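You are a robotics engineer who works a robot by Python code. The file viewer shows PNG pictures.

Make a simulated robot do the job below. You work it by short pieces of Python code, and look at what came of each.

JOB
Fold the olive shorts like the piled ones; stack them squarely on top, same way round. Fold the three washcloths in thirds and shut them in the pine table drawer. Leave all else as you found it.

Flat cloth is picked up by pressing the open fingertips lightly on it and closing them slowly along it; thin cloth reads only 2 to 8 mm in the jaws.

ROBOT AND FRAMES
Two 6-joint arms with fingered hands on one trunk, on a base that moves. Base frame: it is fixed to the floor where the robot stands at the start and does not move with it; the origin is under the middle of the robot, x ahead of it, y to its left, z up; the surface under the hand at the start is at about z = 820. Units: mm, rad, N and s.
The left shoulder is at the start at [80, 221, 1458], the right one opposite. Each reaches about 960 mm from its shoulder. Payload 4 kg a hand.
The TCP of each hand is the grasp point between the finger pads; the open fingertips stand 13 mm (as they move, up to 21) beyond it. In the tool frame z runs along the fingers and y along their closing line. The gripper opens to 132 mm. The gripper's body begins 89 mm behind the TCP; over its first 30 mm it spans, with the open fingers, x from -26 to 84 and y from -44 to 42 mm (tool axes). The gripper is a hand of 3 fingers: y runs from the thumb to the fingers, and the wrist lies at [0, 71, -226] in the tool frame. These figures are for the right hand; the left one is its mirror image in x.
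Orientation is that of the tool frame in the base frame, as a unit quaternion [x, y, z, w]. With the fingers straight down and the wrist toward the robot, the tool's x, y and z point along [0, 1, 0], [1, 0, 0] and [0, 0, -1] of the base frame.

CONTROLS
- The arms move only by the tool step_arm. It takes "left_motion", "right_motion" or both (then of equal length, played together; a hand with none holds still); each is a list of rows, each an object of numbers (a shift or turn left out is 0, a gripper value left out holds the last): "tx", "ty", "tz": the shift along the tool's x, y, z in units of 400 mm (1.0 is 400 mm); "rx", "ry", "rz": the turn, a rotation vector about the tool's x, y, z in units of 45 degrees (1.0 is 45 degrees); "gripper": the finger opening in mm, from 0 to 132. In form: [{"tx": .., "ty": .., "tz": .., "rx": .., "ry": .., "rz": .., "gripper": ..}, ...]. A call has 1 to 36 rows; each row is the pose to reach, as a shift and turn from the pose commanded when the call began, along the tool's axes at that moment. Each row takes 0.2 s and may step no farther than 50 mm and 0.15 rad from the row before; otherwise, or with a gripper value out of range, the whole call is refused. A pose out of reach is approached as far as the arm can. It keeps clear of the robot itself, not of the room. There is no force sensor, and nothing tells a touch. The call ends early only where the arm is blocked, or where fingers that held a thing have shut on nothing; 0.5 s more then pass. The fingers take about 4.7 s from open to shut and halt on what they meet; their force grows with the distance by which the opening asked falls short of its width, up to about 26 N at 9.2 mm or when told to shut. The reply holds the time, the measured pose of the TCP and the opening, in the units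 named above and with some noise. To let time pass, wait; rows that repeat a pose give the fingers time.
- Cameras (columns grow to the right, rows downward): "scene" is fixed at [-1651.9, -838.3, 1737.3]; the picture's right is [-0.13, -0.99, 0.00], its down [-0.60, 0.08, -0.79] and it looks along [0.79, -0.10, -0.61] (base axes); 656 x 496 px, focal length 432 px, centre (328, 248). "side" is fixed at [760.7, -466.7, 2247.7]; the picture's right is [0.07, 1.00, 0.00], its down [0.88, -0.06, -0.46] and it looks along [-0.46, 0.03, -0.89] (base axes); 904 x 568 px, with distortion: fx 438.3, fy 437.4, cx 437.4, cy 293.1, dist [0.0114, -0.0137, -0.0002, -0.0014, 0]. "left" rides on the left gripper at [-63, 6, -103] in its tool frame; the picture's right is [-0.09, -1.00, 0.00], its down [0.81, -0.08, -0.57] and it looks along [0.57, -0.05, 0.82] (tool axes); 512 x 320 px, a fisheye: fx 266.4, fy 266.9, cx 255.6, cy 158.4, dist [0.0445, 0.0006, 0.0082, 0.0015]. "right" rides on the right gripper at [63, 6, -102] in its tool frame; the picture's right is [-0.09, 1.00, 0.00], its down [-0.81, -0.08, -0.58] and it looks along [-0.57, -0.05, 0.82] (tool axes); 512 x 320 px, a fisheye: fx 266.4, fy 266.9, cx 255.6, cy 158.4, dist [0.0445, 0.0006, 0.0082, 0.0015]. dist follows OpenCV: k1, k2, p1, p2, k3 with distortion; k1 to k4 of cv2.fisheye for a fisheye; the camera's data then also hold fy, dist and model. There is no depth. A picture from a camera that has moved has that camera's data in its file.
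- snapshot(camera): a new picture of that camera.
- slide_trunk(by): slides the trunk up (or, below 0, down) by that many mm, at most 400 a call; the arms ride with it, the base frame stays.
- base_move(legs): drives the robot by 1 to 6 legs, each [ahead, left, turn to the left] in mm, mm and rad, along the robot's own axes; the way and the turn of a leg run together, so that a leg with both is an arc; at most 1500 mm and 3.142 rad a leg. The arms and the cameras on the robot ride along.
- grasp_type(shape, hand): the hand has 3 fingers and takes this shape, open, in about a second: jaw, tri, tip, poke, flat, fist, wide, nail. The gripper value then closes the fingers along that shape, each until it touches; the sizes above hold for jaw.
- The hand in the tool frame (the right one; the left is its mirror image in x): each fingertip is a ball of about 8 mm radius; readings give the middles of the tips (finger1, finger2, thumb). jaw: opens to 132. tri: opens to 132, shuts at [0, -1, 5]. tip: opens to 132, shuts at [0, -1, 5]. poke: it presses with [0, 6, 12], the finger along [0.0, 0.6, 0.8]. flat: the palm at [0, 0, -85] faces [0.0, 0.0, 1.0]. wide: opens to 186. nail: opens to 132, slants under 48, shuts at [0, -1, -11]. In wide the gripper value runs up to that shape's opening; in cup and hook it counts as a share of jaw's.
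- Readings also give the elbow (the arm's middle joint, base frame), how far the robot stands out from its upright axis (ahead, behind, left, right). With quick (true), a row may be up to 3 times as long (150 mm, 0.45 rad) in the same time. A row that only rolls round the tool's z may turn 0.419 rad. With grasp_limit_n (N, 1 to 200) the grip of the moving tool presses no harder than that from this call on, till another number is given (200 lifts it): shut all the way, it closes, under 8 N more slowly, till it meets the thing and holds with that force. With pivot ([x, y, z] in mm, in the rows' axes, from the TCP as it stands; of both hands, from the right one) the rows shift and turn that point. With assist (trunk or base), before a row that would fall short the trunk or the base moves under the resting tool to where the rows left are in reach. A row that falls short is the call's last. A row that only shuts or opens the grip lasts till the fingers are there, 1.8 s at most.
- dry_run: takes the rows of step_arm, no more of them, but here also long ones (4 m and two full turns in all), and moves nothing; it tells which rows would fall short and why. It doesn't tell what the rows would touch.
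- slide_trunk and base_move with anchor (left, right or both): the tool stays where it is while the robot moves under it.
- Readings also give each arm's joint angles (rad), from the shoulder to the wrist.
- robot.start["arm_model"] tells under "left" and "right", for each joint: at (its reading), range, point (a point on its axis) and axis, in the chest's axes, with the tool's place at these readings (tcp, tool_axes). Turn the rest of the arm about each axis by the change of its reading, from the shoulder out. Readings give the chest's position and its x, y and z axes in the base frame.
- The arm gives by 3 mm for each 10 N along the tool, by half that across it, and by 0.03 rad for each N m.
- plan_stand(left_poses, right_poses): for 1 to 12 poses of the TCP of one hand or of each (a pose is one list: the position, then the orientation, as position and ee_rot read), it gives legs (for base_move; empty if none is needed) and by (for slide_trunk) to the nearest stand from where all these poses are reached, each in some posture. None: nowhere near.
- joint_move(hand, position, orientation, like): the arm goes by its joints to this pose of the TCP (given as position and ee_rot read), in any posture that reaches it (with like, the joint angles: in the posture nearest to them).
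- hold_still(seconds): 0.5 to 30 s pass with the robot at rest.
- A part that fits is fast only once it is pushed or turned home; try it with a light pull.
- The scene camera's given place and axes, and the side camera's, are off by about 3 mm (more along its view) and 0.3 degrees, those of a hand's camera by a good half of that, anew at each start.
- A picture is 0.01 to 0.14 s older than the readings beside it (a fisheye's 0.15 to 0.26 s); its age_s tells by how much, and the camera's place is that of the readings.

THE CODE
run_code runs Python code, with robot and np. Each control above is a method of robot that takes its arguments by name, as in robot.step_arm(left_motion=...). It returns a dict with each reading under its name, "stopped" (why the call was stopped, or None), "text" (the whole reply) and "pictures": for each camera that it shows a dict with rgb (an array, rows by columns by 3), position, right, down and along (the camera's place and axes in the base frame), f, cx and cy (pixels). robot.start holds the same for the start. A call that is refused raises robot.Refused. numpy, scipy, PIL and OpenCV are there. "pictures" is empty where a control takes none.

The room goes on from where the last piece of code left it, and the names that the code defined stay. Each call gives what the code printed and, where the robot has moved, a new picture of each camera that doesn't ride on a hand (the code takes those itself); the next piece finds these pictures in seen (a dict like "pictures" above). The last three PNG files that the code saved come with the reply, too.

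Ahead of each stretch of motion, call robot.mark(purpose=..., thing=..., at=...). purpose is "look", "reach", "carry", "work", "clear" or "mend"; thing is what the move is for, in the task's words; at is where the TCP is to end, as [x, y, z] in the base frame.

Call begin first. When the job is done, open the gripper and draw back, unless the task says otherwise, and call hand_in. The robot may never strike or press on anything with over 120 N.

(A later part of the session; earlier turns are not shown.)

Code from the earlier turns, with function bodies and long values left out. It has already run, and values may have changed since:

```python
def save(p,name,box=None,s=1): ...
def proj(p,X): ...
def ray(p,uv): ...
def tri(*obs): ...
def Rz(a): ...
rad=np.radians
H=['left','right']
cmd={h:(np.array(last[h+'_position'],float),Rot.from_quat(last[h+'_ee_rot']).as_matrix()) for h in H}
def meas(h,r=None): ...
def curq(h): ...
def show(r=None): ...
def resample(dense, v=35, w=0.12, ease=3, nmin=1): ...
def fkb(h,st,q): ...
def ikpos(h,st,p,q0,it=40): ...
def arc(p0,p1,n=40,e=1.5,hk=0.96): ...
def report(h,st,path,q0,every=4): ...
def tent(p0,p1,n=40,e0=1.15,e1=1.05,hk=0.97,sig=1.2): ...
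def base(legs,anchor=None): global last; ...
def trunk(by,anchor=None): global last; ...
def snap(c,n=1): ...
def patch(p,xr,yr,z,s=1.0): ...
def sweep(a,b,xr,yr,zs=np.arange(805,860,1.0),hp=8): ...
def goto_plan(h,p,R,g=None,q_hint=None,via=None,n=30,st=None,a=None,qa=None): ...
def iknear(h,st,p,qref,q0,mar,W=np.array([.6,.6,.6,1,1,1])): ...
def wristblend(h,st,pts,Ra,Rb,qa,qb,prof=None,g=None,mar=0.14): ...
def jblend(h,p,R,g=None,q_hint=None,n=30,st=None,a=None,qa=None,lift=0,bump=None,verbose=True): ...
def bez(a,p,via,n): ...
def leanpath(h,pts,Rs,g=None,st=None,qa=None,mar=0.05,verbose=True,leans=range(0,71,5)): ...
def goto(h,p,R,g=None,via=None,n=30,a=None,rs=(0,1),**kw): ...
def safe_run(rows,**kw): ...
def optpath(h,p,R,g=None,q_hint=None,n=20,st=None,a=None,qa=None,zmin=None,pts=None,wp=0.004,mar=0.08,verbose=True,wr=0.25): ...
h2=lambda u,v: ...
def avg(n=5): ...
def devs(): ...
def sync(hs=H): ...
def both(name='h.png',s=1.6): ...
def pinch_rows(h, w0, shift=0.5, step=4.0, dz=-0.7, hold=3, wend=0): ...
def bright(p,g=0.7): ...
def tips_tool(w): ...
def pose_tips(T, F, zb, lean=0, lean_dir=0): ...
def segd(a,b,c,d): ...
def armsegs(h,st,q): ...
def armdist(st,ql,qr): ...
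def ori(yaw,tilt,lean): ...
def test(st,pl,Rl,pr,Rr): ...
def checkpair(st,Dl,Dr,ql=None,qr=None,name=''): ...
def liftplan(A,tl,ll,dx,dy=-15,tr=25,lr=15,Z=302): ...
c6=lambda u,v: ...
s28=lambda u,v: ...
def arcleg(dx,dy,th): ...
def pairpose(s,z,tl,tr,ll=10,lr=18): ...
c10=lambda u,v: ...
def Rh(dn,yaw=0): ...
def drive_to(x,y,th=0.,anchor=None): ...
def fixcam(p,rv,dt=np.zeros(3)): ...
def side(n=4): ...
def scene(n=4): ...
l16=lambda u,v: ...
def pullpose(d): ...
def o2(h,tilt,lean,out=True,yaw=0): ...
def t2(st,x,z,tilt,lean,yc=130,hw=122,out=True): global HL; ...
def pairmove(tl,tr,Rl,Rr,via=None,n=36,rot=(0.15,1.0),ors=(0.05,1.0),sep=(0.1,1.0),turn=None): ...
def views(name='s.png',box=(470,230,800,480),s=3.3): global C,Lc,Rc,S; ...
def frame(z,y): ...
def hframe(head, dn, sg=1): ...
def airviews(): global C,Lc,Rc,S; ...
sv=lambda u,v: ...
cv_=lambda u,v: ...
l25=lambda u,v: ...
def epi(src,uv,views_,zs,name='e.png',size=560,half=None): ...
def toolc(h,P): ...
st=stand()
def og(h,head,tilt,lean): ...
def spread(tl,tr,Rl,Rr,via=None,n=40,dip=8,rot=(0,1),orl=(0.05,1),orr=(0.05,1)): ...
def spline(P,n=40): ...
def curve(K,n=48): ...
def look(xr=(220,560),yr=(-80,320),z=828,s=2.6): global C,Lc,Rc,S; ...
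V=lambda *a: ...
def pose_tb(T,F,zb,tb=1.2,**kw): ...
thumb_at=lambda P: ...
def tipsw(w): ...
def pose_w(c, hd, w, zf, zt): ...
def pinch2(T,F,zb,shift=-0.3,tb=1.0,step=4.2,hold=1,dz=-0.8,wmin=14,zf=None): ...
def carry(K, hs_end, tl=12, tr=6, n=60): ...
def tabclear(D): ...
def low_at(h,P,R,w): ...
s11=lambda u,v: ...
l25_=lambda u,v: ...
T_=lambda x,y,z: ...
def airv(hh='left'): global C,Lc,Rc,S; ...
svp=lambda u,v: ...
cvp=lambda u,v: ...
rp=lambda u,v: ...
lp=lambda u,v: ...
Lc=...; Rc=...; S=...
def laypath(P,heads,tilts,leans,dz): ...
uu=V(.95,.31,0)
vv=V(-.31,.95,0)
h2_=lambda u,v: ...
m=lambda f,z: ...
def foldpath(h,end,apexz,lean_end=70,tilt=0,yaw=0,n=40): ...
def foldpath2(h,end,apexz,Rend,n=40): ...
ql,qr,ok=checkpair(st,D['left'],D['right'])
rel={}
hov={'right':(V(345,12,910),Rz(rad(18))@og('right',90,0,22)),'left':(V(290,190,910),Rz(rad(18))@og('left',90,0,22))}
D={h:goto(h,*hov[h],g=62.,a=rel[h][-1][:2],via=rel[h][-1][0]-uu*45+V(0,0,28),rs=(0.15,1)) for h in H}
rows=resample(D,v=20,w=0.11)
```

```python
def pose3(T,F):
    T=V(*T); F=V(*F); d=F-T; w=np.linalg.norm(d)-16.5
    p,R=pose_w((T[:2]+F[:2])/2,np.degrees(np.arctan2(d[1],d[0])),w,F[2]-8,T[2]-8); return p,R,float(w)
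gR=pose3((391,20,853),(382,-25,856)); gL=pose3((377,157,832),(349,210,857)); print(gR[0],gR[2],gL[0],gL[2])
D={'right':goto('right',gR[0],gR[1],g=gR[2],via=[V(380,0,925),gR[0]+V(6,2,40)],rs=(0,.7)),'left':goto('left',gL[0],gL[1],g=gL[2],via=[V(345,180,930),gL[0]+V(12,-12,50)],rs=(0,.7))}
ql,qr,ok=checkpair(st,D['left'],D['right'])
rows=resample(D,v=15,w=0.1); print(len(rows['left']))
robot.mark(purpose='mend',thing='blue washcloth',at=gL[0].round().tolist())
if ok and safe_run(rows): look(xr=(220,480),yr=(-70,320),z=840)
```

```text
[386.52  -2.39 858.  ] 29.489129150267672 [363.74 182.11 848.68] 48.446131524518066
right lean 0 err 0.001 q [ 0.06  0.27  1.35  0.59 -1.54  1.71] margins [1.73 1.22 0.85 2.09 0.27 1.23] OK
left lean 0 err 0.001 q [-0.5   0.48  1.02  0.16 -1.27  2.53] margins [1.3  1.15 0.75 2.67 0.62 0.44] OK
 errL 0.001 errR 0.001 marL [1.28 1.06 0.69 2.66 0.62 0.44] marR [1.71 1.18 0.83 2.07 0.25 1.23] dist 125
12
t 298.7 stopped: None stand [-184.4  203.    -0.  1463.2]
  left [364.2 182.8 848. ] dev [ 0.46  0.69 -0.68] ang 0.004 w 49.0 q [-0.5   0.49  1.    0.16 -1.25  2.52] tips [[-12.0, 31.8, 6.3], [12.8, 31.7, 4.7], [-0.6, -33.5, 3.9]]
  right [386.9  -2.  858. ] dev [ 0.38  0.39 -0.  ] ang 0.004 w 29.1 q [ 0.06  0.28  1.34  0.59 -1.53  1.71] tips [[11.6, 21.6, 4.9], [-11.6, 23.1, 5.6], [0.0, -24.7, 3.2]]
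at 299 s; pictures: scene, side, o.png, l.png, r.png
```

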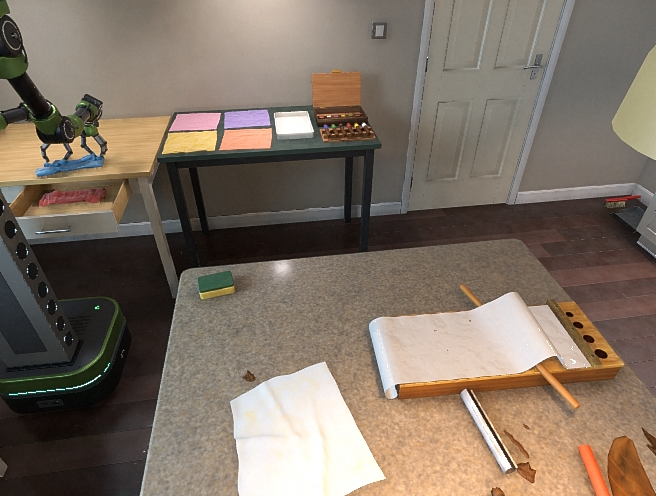

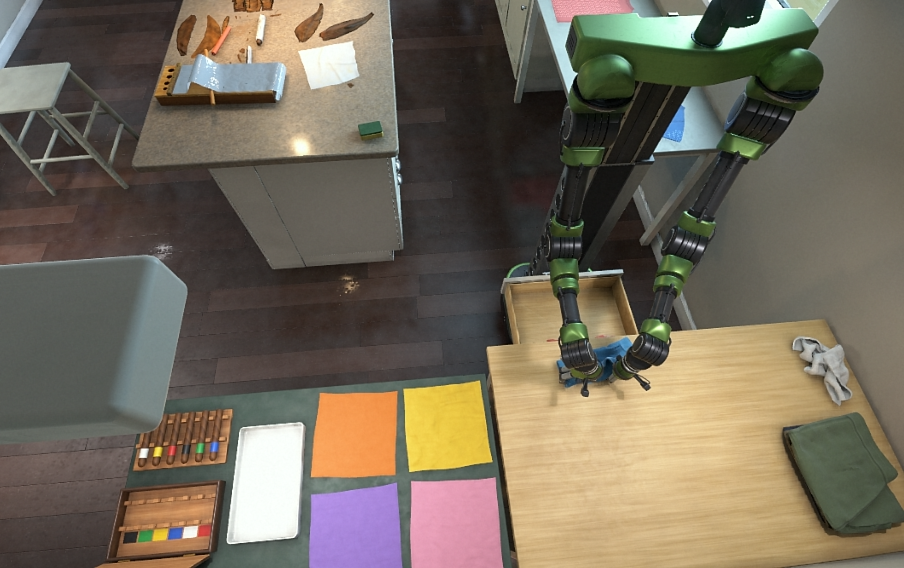

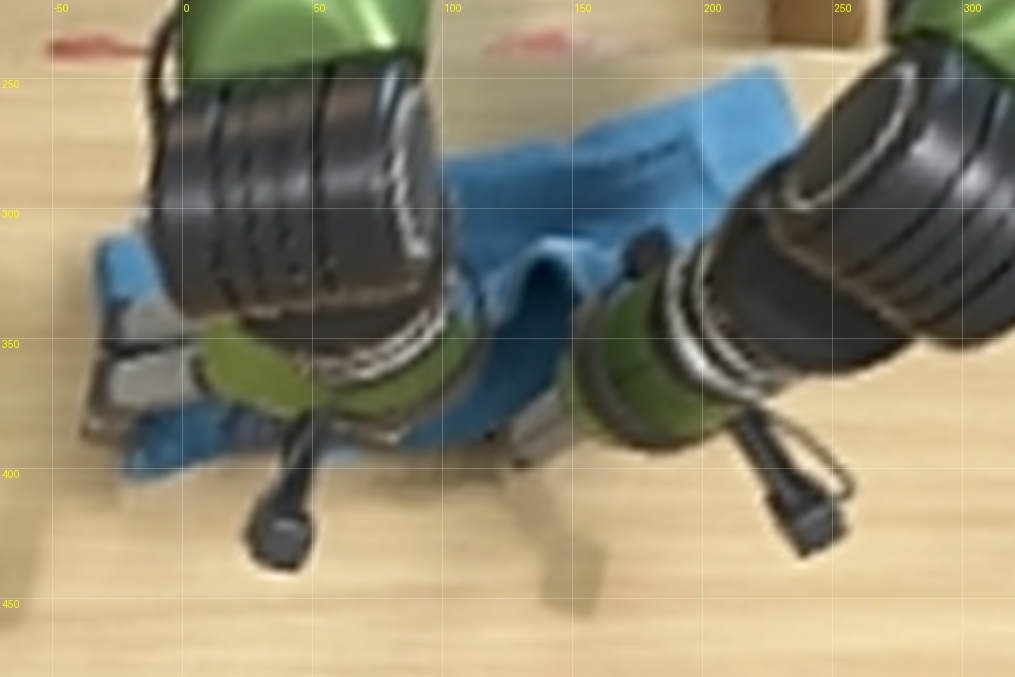

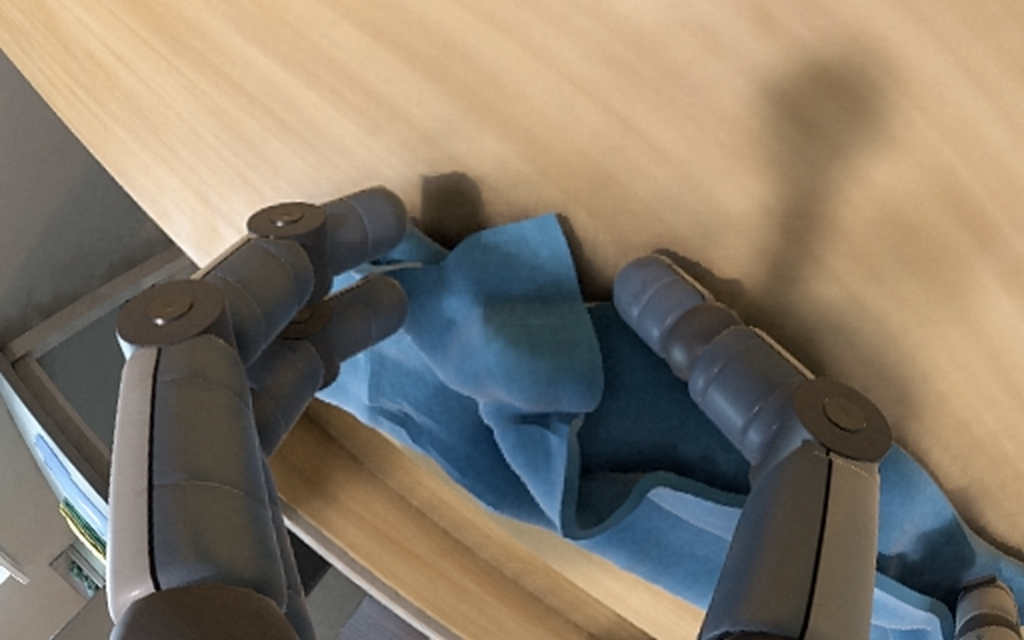

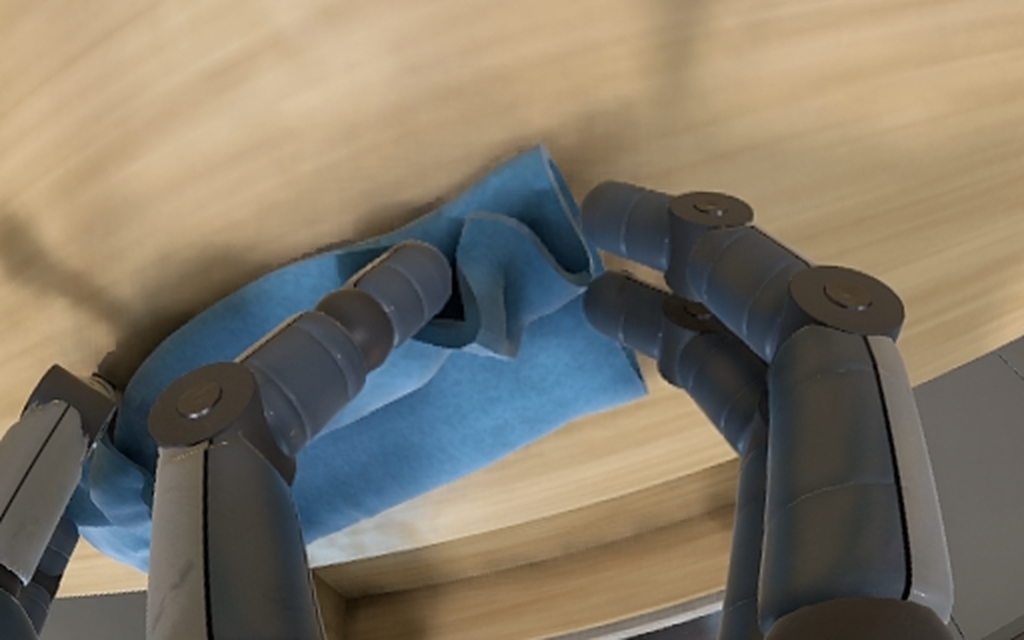

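```python
pl,Rl=cmd['left']; pr,Rr=cmd['right']
Lrows=[]
for T,w in (((373,164,831.2),46),((369.5,171,831),41),((366,177,832),35),((363,182,835),28),((360.5,186,838),21),((358.5,189,841),15),((357.5,190,842),9),((357.5,190,842),4),((357.5,190,842),0),((357.5,190,842),0),((357.5,190,842),0)):
    Lrows.append((V(*T)-Rl@tipsw(max(w,9)+3)[1],Rl,float(w)))
Rrows=[(pr+V(-4,0,-2)*min(1,(i+1)/2)-Rr[:,1]*0.15*(29-max(w,8)),Rr,float(w)) for i,w in enumerate((29,29,25,21,17,13,9,4,0,0,0))]
if safe_run({'left':Lrows,'right':Rrows}): look(xr=(220,480),yr=(-70,320),z=840)
```

```text
t 301.1 stopped: None stand [-184.4  203.    -0.  1463.2]
  left [352.  202.2 848.2] dev [ 0.52  0.8  -0.51] ang 0.003 w 5.6 q [-0.48  0.42  1.11  0.16 -1.3   2.51] tips [[-12.7, 2.2, 2.1], [11.9, 6.6, 2.9], [0.5, -1.8, -0.9]]
  right [383.1   0.4 855.8] dev [-0.04 -0.28  0.12] ang 0.004 w 3.9 q [ 0.06  0.27  1.35  0.59 -1.53  1.71] tips [[11.9, 2.5, 1.9], [-12.2, 3.2, 2.7], [-0.2, -1.1, -1.9]]
at 301 s; pictures: scene, side, o.png, l.png, r.png
```

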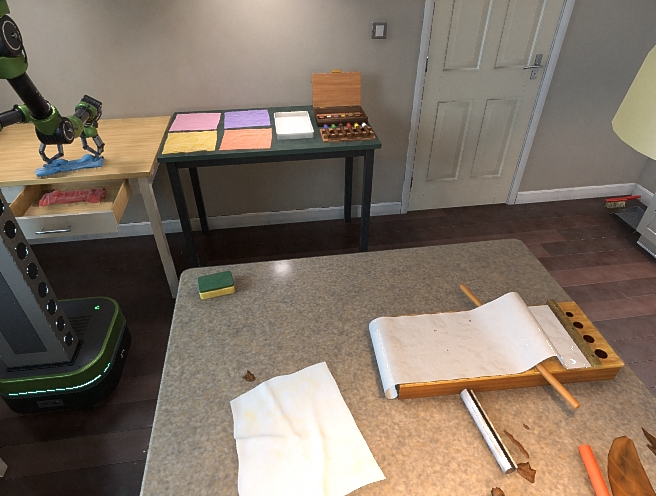

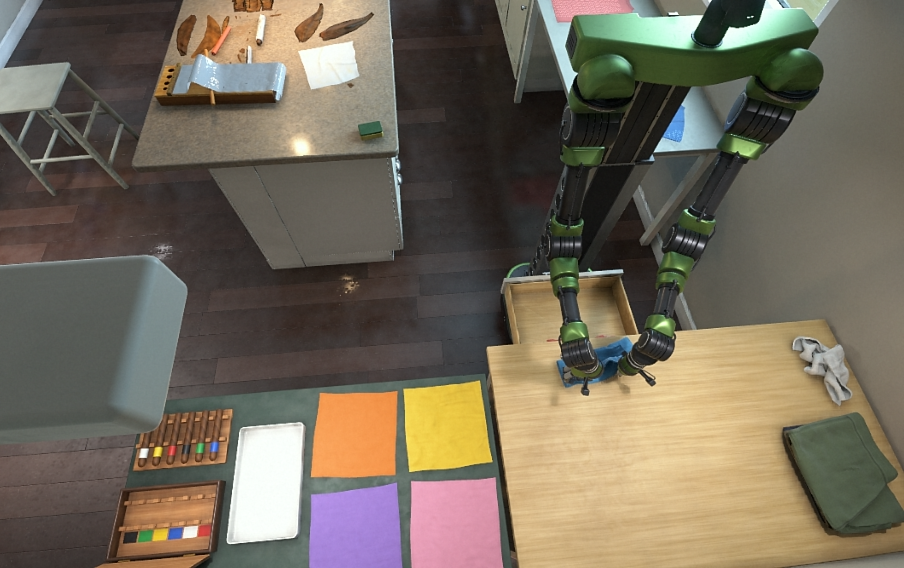

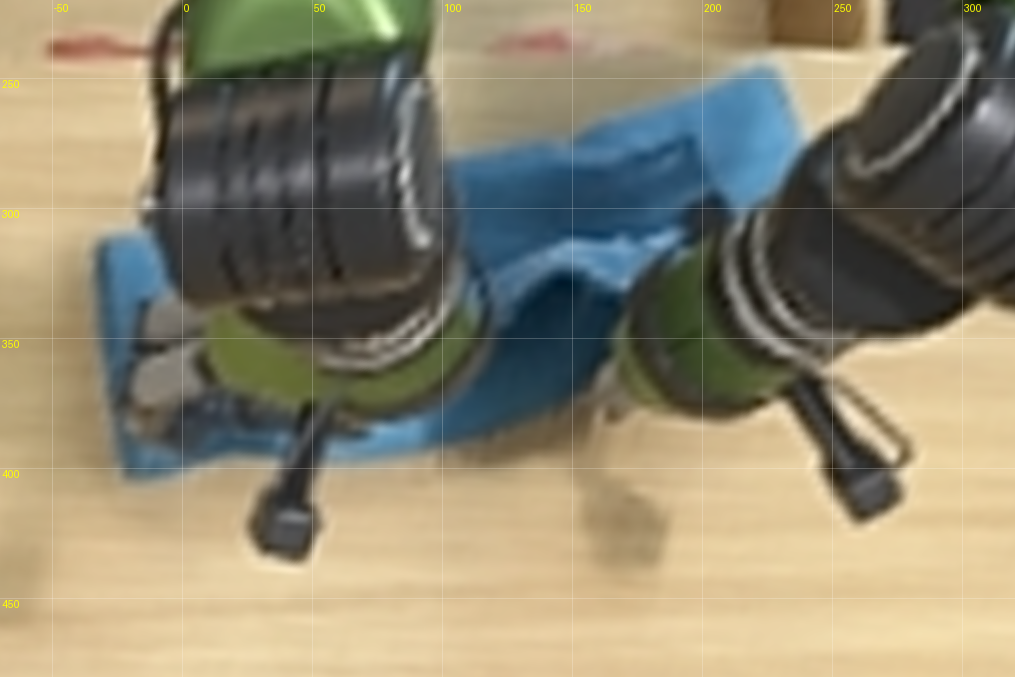

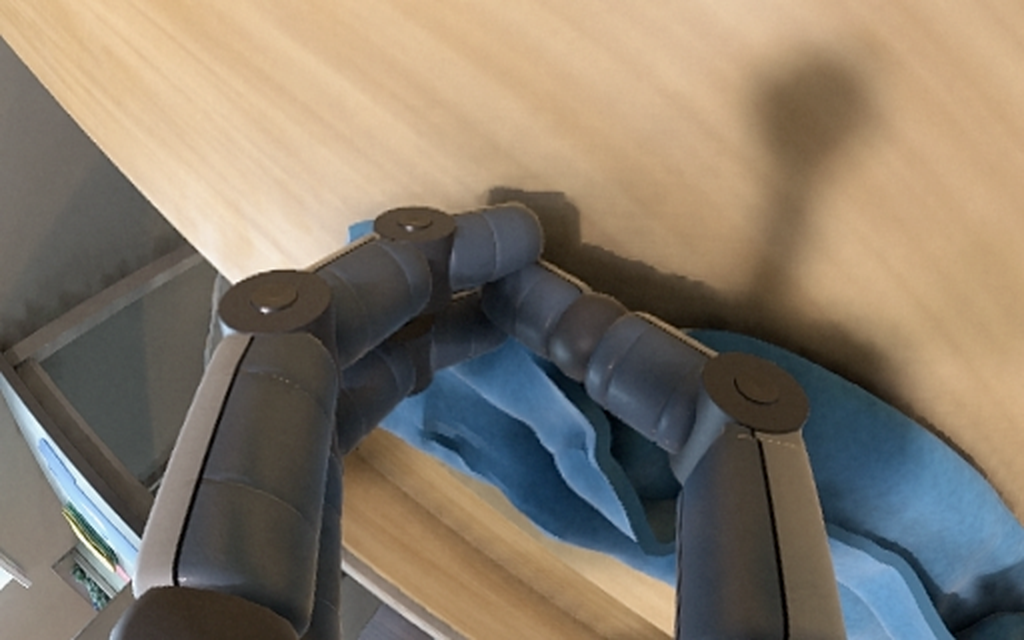

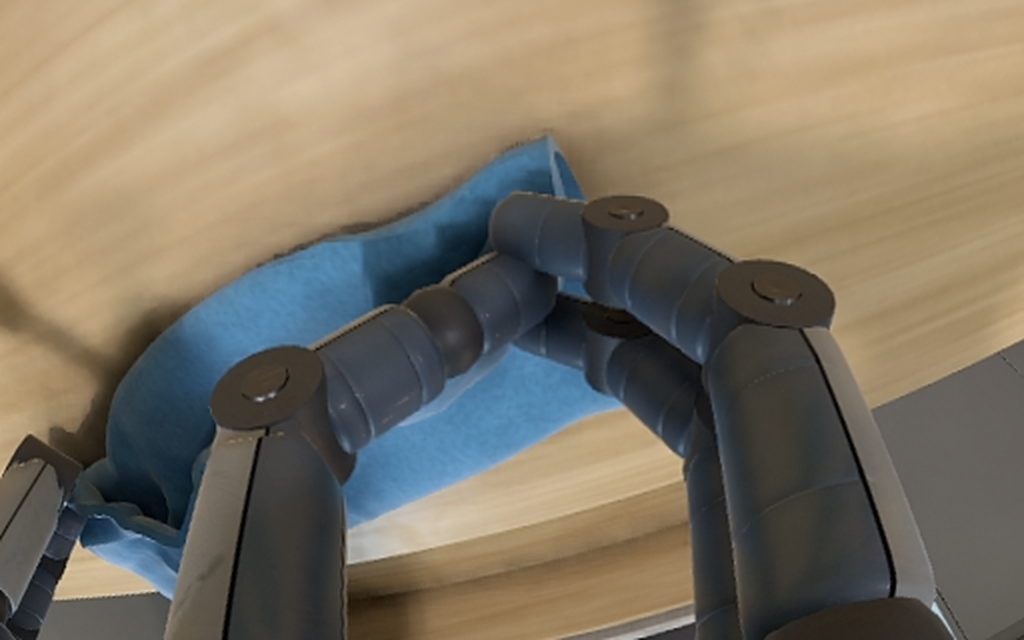

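```python
C=scene(12); Rc=snap('right',6); Lc=snap('left',6)
save(bright(C,.7),'c.png',(28,135,112,185),15); save(bright(Rc,.6),'r.png',(0,190,130,320),7); save(bright(Lc,.6),'l.png',(150,90,400,300),4.5)
```

```text
at 301 s; pictures: c.png, r.png, l.png
```

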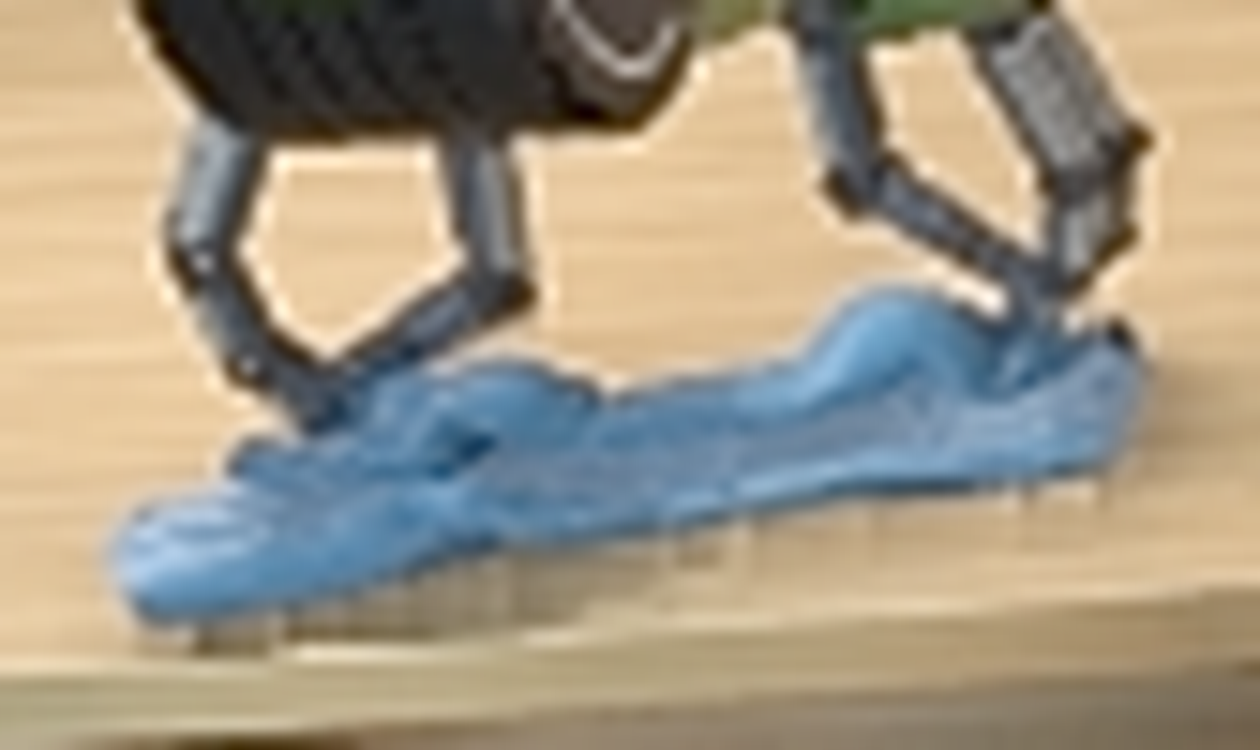

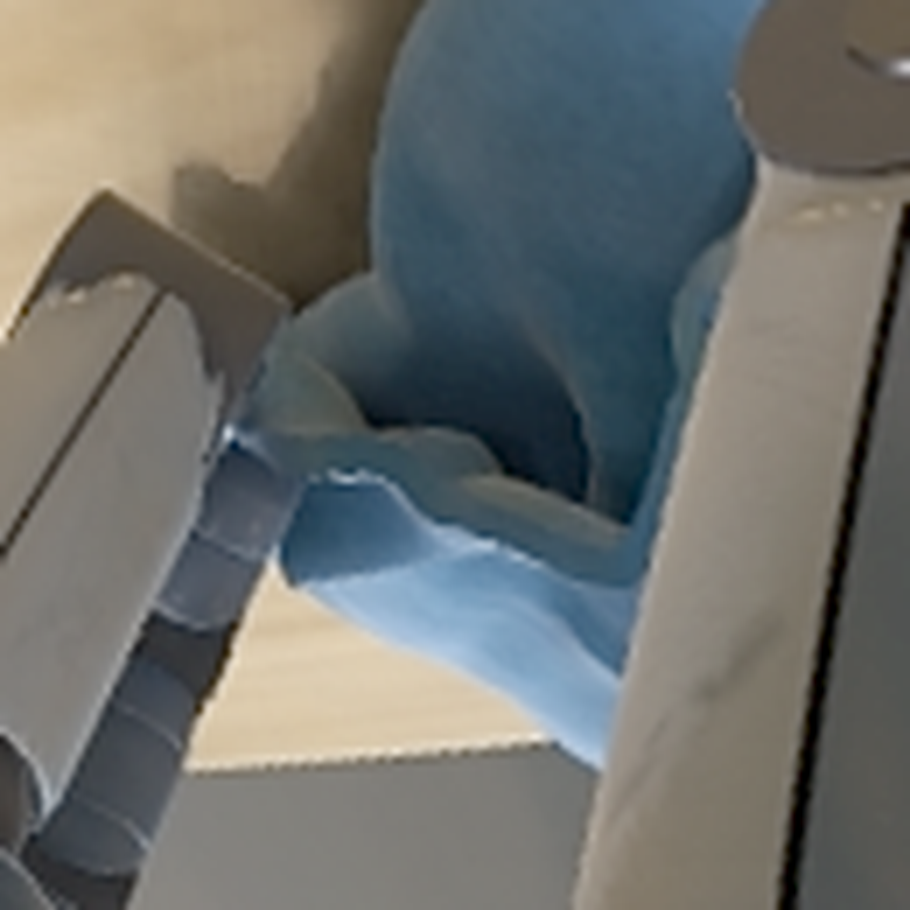

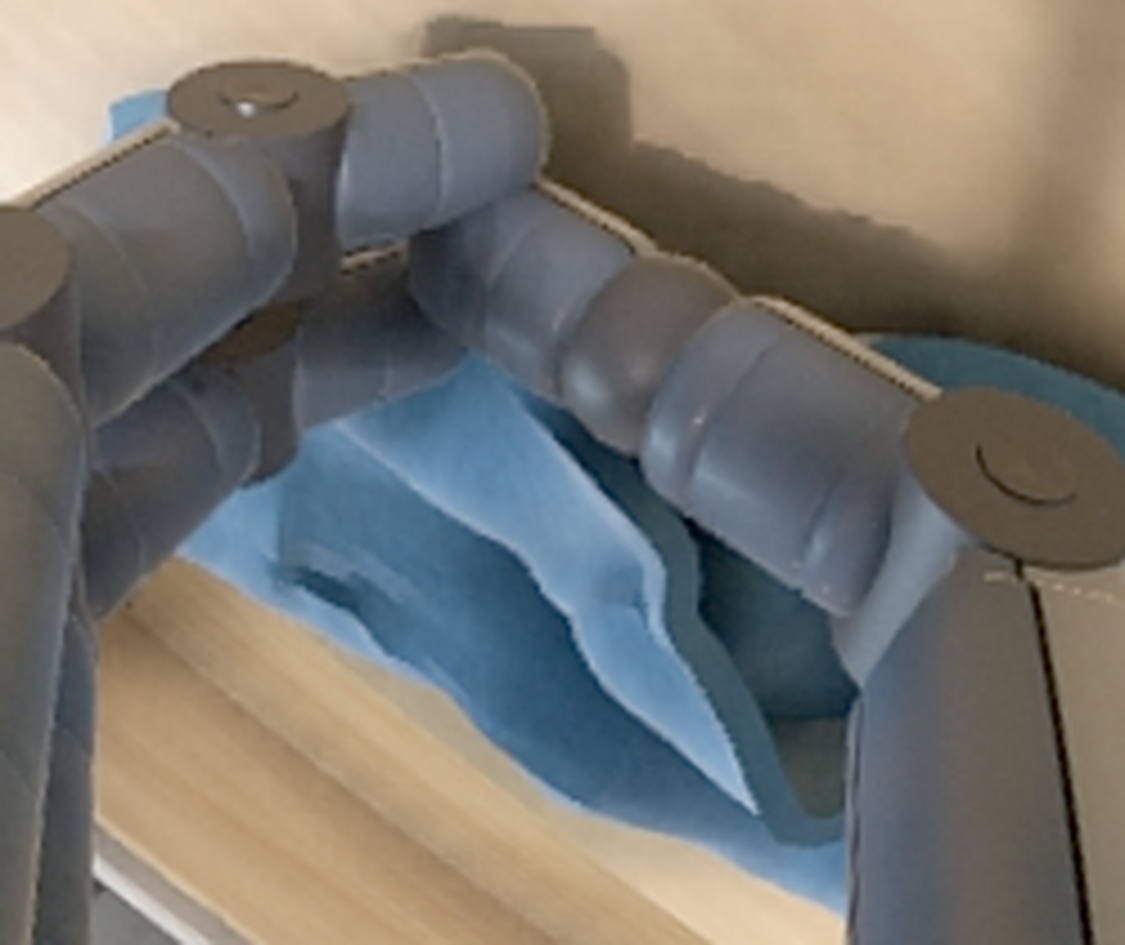

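```python
pl,Rl=cmd['left']; pr,Rr=cmd['right']
D={'left':goto('left',V(372,175,905),Rz(rad(18))@og('left',112,-5,8),g=70.,via=pl+V(8,0,40)),'right':goto('right',V(365,5,910),Rz(rad(18))@og('right',95,0,8),g=60.,via=pr+V(3,0,40))}
rows=resample(D,v=12,w=0.07); print(len(rows['left']))
if safe_run(rows): look(xr=(220,480),yr=(-70,320),z=840)
```

```text
left lean 0 err 0.000 q [-0.5   0.21  1.54  0.12 -1.08  2.7 ] margins [1.37 1.37 1.03 2.7  0.7  0.31] OK
right lean 0 err 0.000 q [ 0.12  0.2   1.57  0.74 -1.84  1.35] margins [1.75 1.36 1.01 2.13 0.18 1.32] OK
9
t 303.4 stopped: None stand [-184.4  203.    -0.  1463.2]
  left [372.3 175.5 904.7] dev [ 0.3  0.5 -0.3] ang 0.006 w 70.6 q [-0.5   0.23  1.53  0.12 -1.08  2.69] tips [[-11.5, 43.6, 5.7], [12.0, 42.0, 4.4], [-0.2, -44.2, 3.9]]
  right [364.6   5.  909.8] dev [-0.4  0.  -0.2] ang 0.005 w 59.1 q [ 0.12  0.21  1.56  0.74 -1.83  1.35] tips [[12.1, 37.9, 5.2], [-12.9, 38.0, 5.8], [0.2, -39.7, 4.4]]
at 303 s; pictures: scene, side, o.png, l.png, r.png
```

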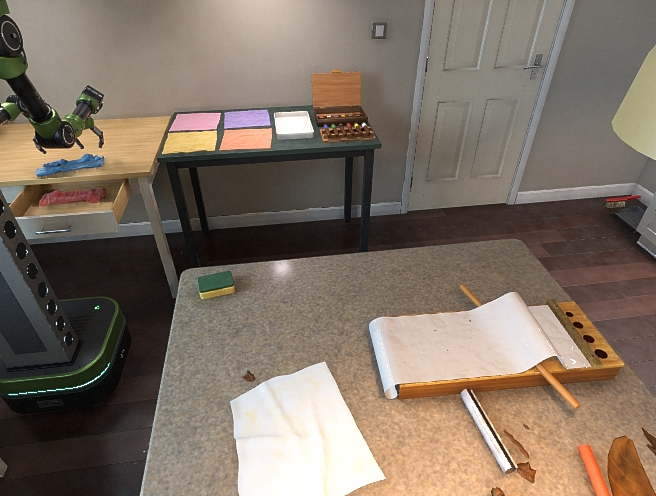

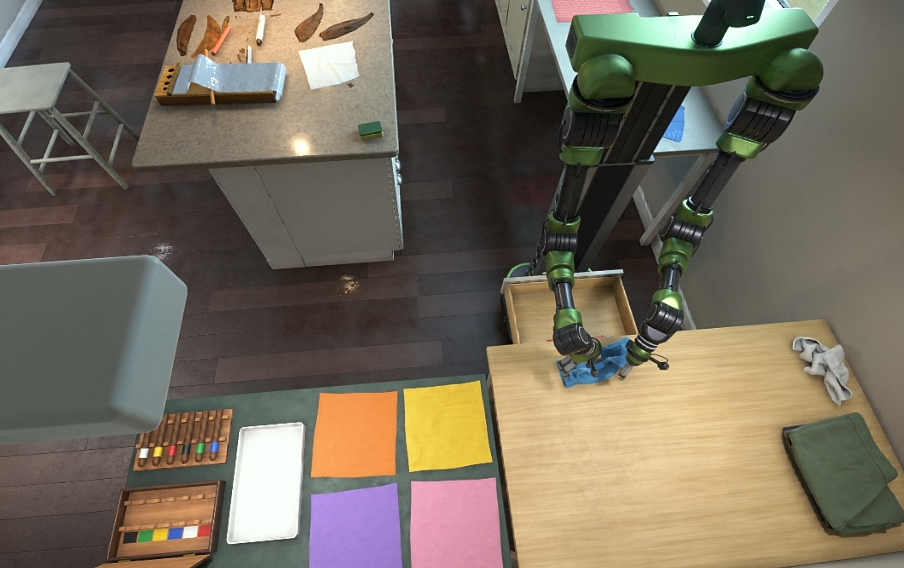

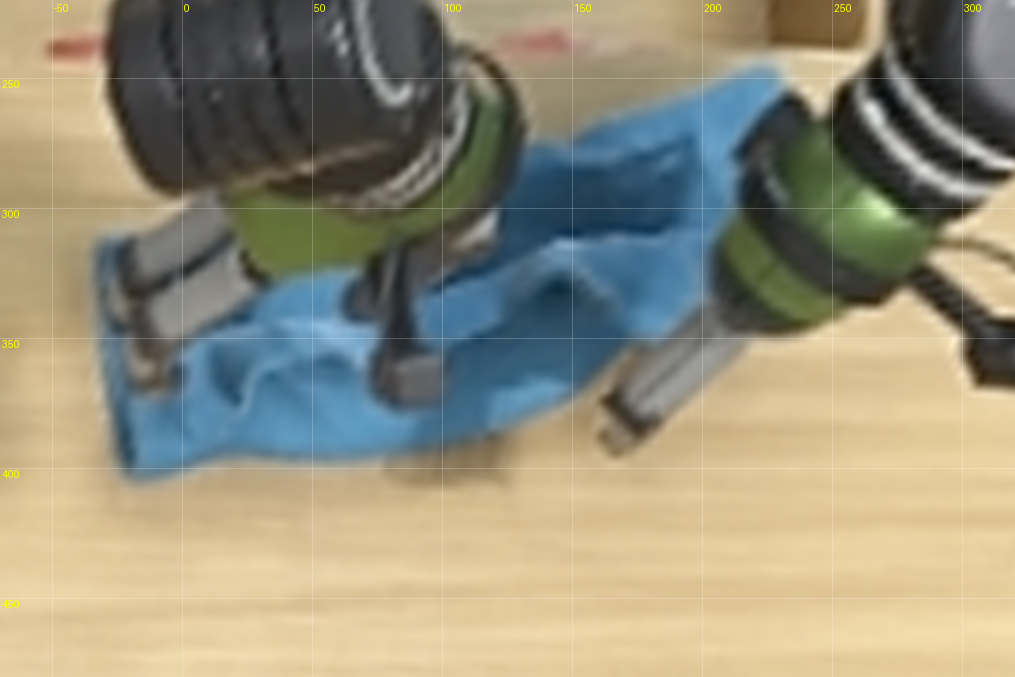

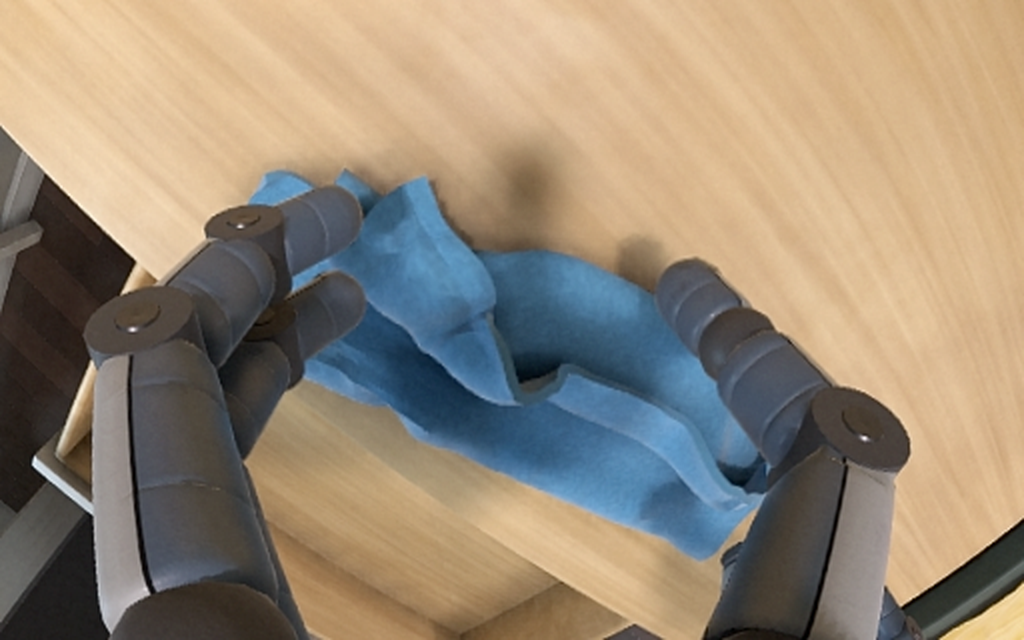

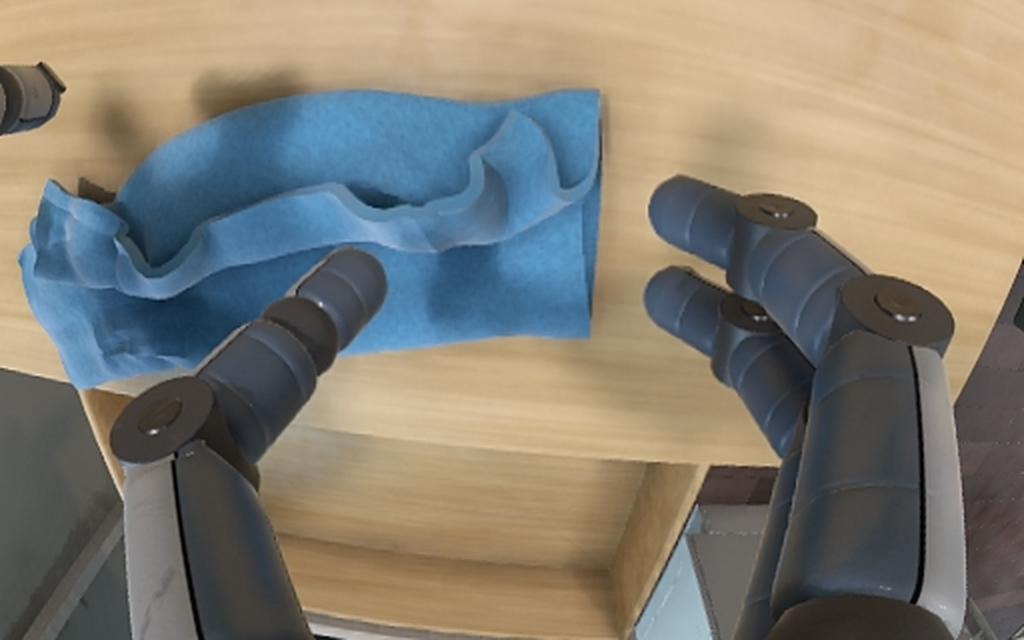

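```python
import inspect
look((200,520),(-100,320),825,2.5)
show()
```

```text
t 303.4 stopped: None stand [-184.4  203.    -0.  1463.2]
  left [372.3 175.5 904.7] dev [ 0.3  0.5 -0.3] ang 0.006 w 70.6 q [-0.5   0.23  1.53  0.12 -1.08  2.69] tips [[-11.5, 43.6, 5.7], [12.0, 42.0, 4.4], [-0.2, -44.2, 3.9]]
  right [364.6   5.  909.8] dev [-0.4  0.  -0.2] ang 0.005 w 59.1 q [ 0.12  0.21  1.56  0.74 -1.83  1.35] tips [[12.1, 37.9, 5.2], [-12.9, 38.0, 5.8], [0.2, -39.7, 4.4]]
at 303 s; pictures: o.png, l.png, r.png
```

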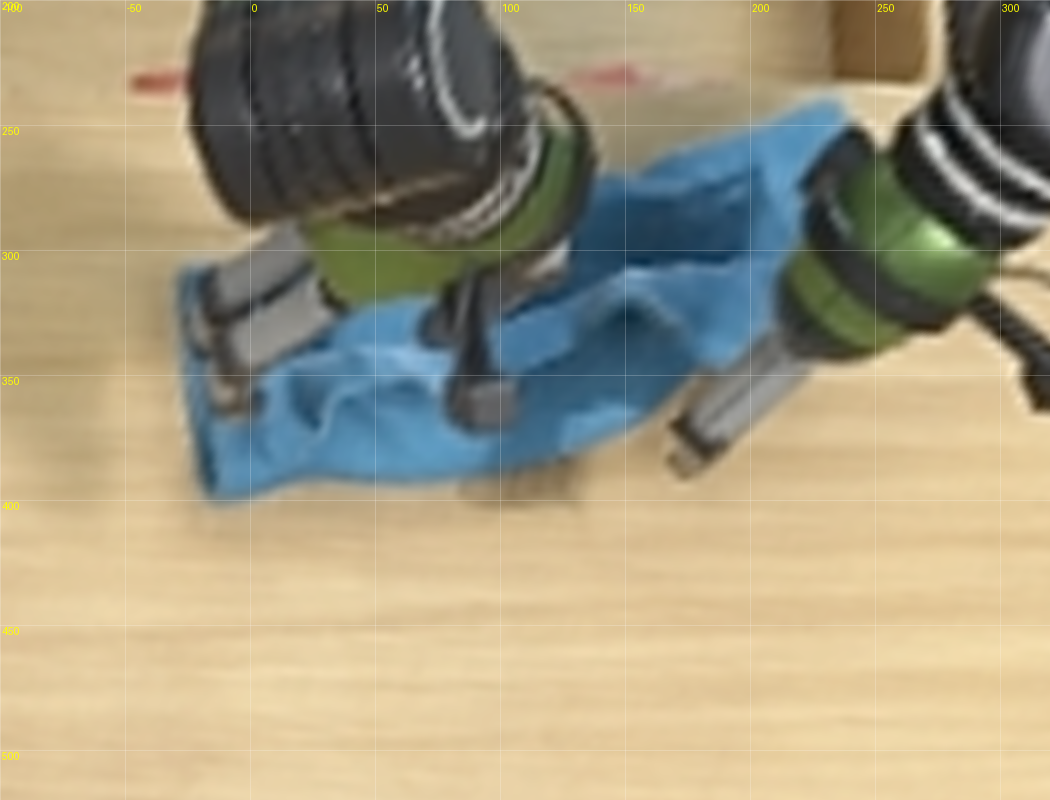

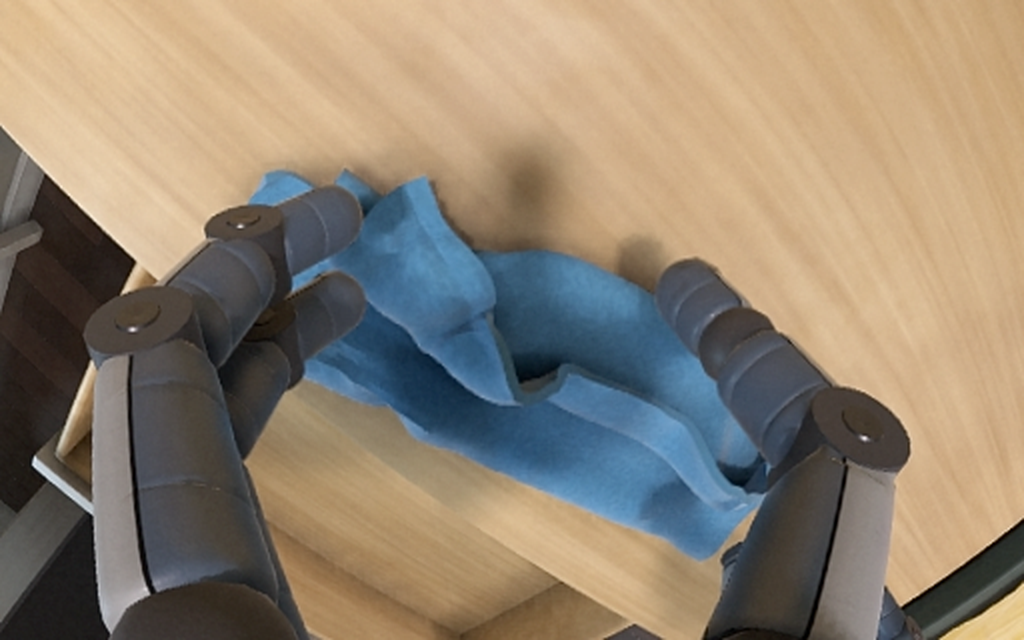

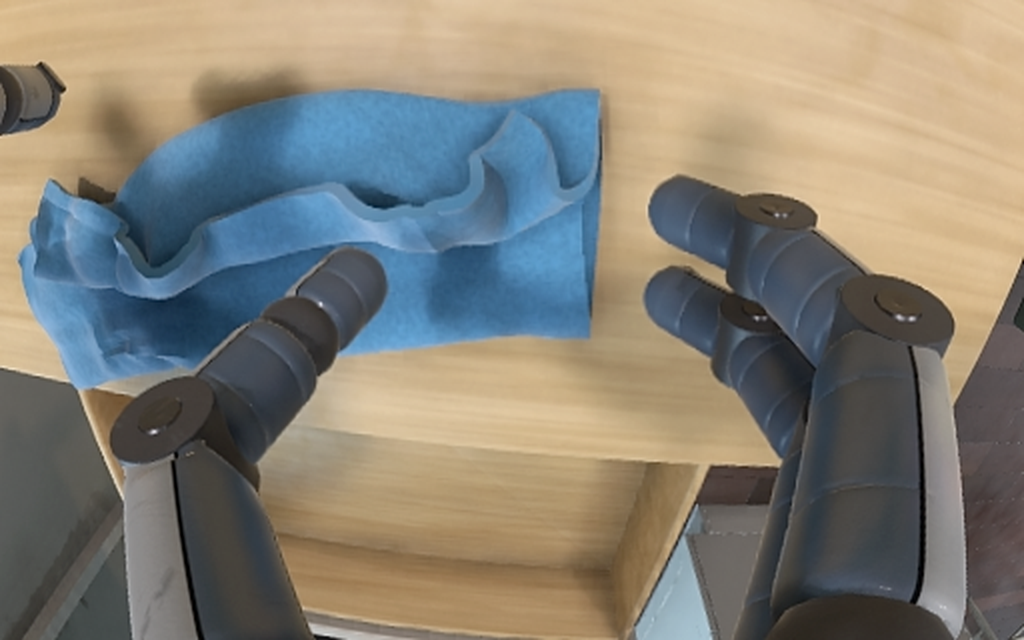

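```python
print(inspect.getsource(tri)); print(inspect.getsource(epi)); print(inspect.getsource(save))
prs={'Lcorner':((428,180),(52,180)),'k1':((492,314),(120,237)),'Lpocket':((520,400),(150,275)),'k2':((567,368),(200,226)),'mid':((675,410),(335,185)),'Rpocket':((738,497),(385,215))}
for k,(a,b) in prs.items():
    print(k,tri([(Lc,h2_(*a)),(Rc,h2_(*b))]))
save(bright(Rc,.85),'r.png',(0,20,330,220),4); save(bright(Lc,.85),'l.png',(100,60,420,300),4)
save(bright(C,.85),'c.png',None,1.5)
```

```text
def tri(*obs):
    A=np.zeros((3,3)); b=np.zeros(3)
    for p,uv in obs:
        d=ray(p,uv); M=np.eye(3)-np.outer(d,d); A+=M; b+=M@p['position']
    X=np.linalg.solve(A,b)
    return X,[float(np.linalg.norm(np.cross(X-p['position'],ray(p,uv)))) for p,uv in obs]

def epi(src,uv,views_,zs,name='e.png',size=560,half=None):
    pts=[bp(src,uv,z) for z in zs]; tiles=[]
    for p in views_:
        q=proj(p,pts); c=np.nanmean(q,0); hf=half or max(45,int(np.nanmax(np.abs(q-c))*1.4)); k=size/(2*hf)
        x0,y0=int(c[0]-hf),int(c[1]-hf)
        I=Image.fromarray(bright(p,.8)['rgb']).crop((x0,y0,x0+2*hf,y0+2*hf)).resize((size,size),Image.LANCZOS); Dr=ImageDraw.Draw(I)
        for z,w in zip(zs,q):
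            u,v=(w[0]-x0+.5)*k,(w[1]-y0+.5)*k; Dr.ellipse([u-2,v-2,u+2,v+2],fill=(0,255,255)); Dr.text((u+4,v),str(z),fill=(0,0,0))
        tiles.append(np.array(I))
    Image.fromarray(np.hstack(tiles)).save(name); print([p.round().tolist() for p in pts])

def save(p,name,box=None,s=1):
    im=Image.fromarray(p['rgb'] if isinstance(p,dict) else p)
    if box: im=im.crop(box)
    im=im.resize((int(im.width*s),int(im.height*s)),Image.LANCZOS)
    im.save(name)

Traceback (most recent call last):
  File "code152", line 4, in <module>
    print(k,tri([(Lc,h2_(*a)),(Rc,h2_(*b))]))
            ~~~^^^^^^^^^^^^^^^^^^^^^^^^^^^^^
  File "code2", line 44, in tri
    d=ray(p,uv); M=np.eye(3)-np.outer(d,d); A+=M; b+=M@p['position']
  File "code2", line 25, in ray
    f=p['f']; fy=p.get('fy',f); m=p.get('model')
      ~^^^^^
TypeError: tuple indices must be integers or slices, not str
at 303 s; pictures: none, as the robot has not moved
```

```python
for k,(a,b) in prs.items():
    X,e=tri((Lc,h2_(*a)),(Rc,h2_(*b))); print(k,X.round(),np.round(e,1))
save(bright(Rc,.85),'r.png',(0,20,330,220),3.2); save(bright(Lc,.85),'l.png',(100,60,420,300),3.2)
q=proj(C,[V(330,100,830)])[0]; print(q)
save(bright(C,.85),'c.png',(int(q[0])-60,int(q[1])-45,int(q[0])+60,int(q[1])+45),8)
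```

```text
Lcorner [360. 205. 844.] [0.7 0.7]
k1 [343. 158. 854.] [2.1 2.1]
Lpocket [334. 134. 869.] [0.6 0.6]
k2 [347. 123. 849.] [0.6 0.6]
mid [364.  71. 840.] [0.3 0.3]
Rpocket [366.  44. 875.] [0.1 0.1]
[ 73.34 164.9 ]
at 303 s; pictures: r.png, l.png, c.png
```

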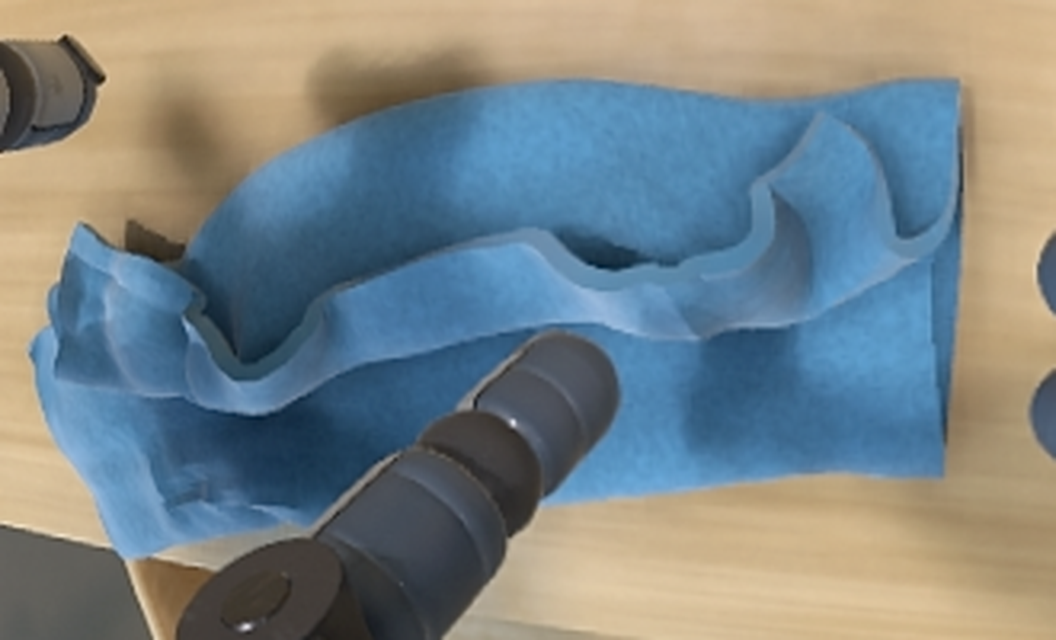

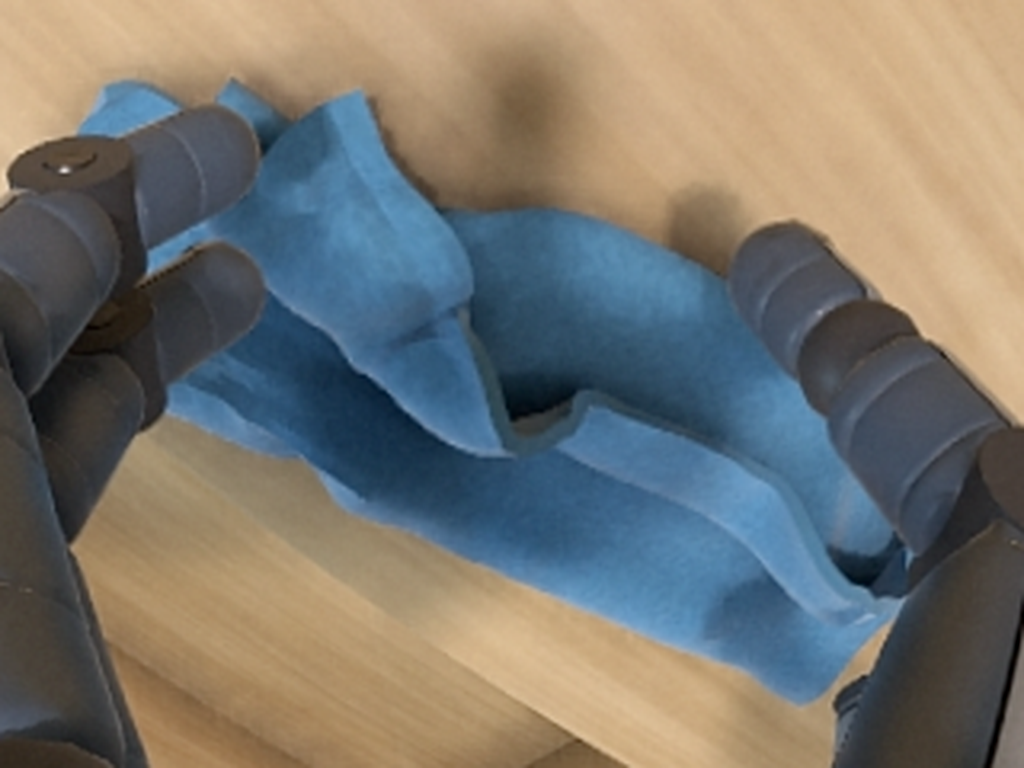

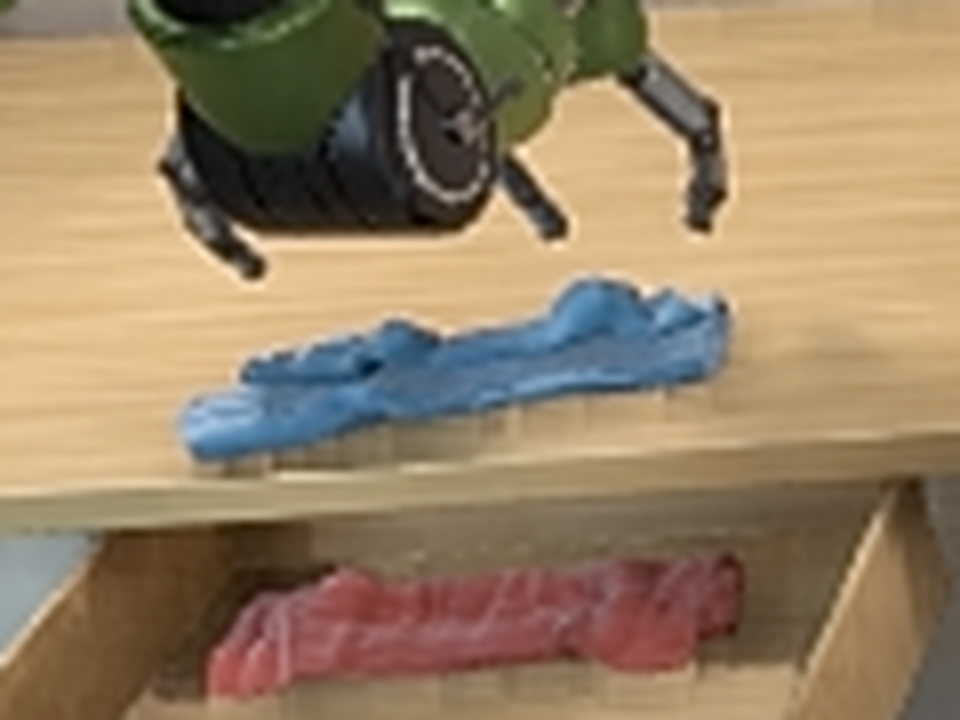

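```python
def intool(h,P,uv,x):
    p,R=meas(h); o=R.T@(P['position']-p); d=R.T@ray(P,uv); return o+d*(x-o[0])/d[0]
for nm,uv,x in (('thumb mid',(155,422),10),('thumb dist',(300,335),9),('thumb tip',(355,280),0),('f mid',(900,305),22),('f dist',(777,208),21),('f tip',(682,208),12)):
    print('R w59',nm,intool('right',Rc,h2_(*uv),x).round())
for nm,uv,x in (('thumb mid',(860,425),-10),('thumb dist',(737,340),-9),('thumb tip',(690,290),0),('f mid',(138,320),-22),('f dist',(243,222),-21)):
    print('L w70',nm,intool('left',Lc,h2_(*uv),x).round())
print(uu,vv)
```

```text
R w59 thumb mid [ 10. -60. -50.]
R w59 thumb dist [  9. -40. -26.]
R w59 thumb tip [  0. -40.   9.]
R w59 f mid [ 22.  58. -49.]
R w59 f dist [ 21.  54. -12.]
R w59 f tip [12. 40.  9.]
L w70 thumb mid [-10. -58. -50.]
L w70 thumb dist [ -9. -42. -27.]
L w70 thumb tip [  0. -45.   6.]
L w70 f mid [-22.  54. -51.]
L w70 f dist [-21.  53. -18.]
[0.95 0.31 0.  ] [-0.31  0.95  0.  ]
at 303 s; pictures: none, as the robot has not moved
```

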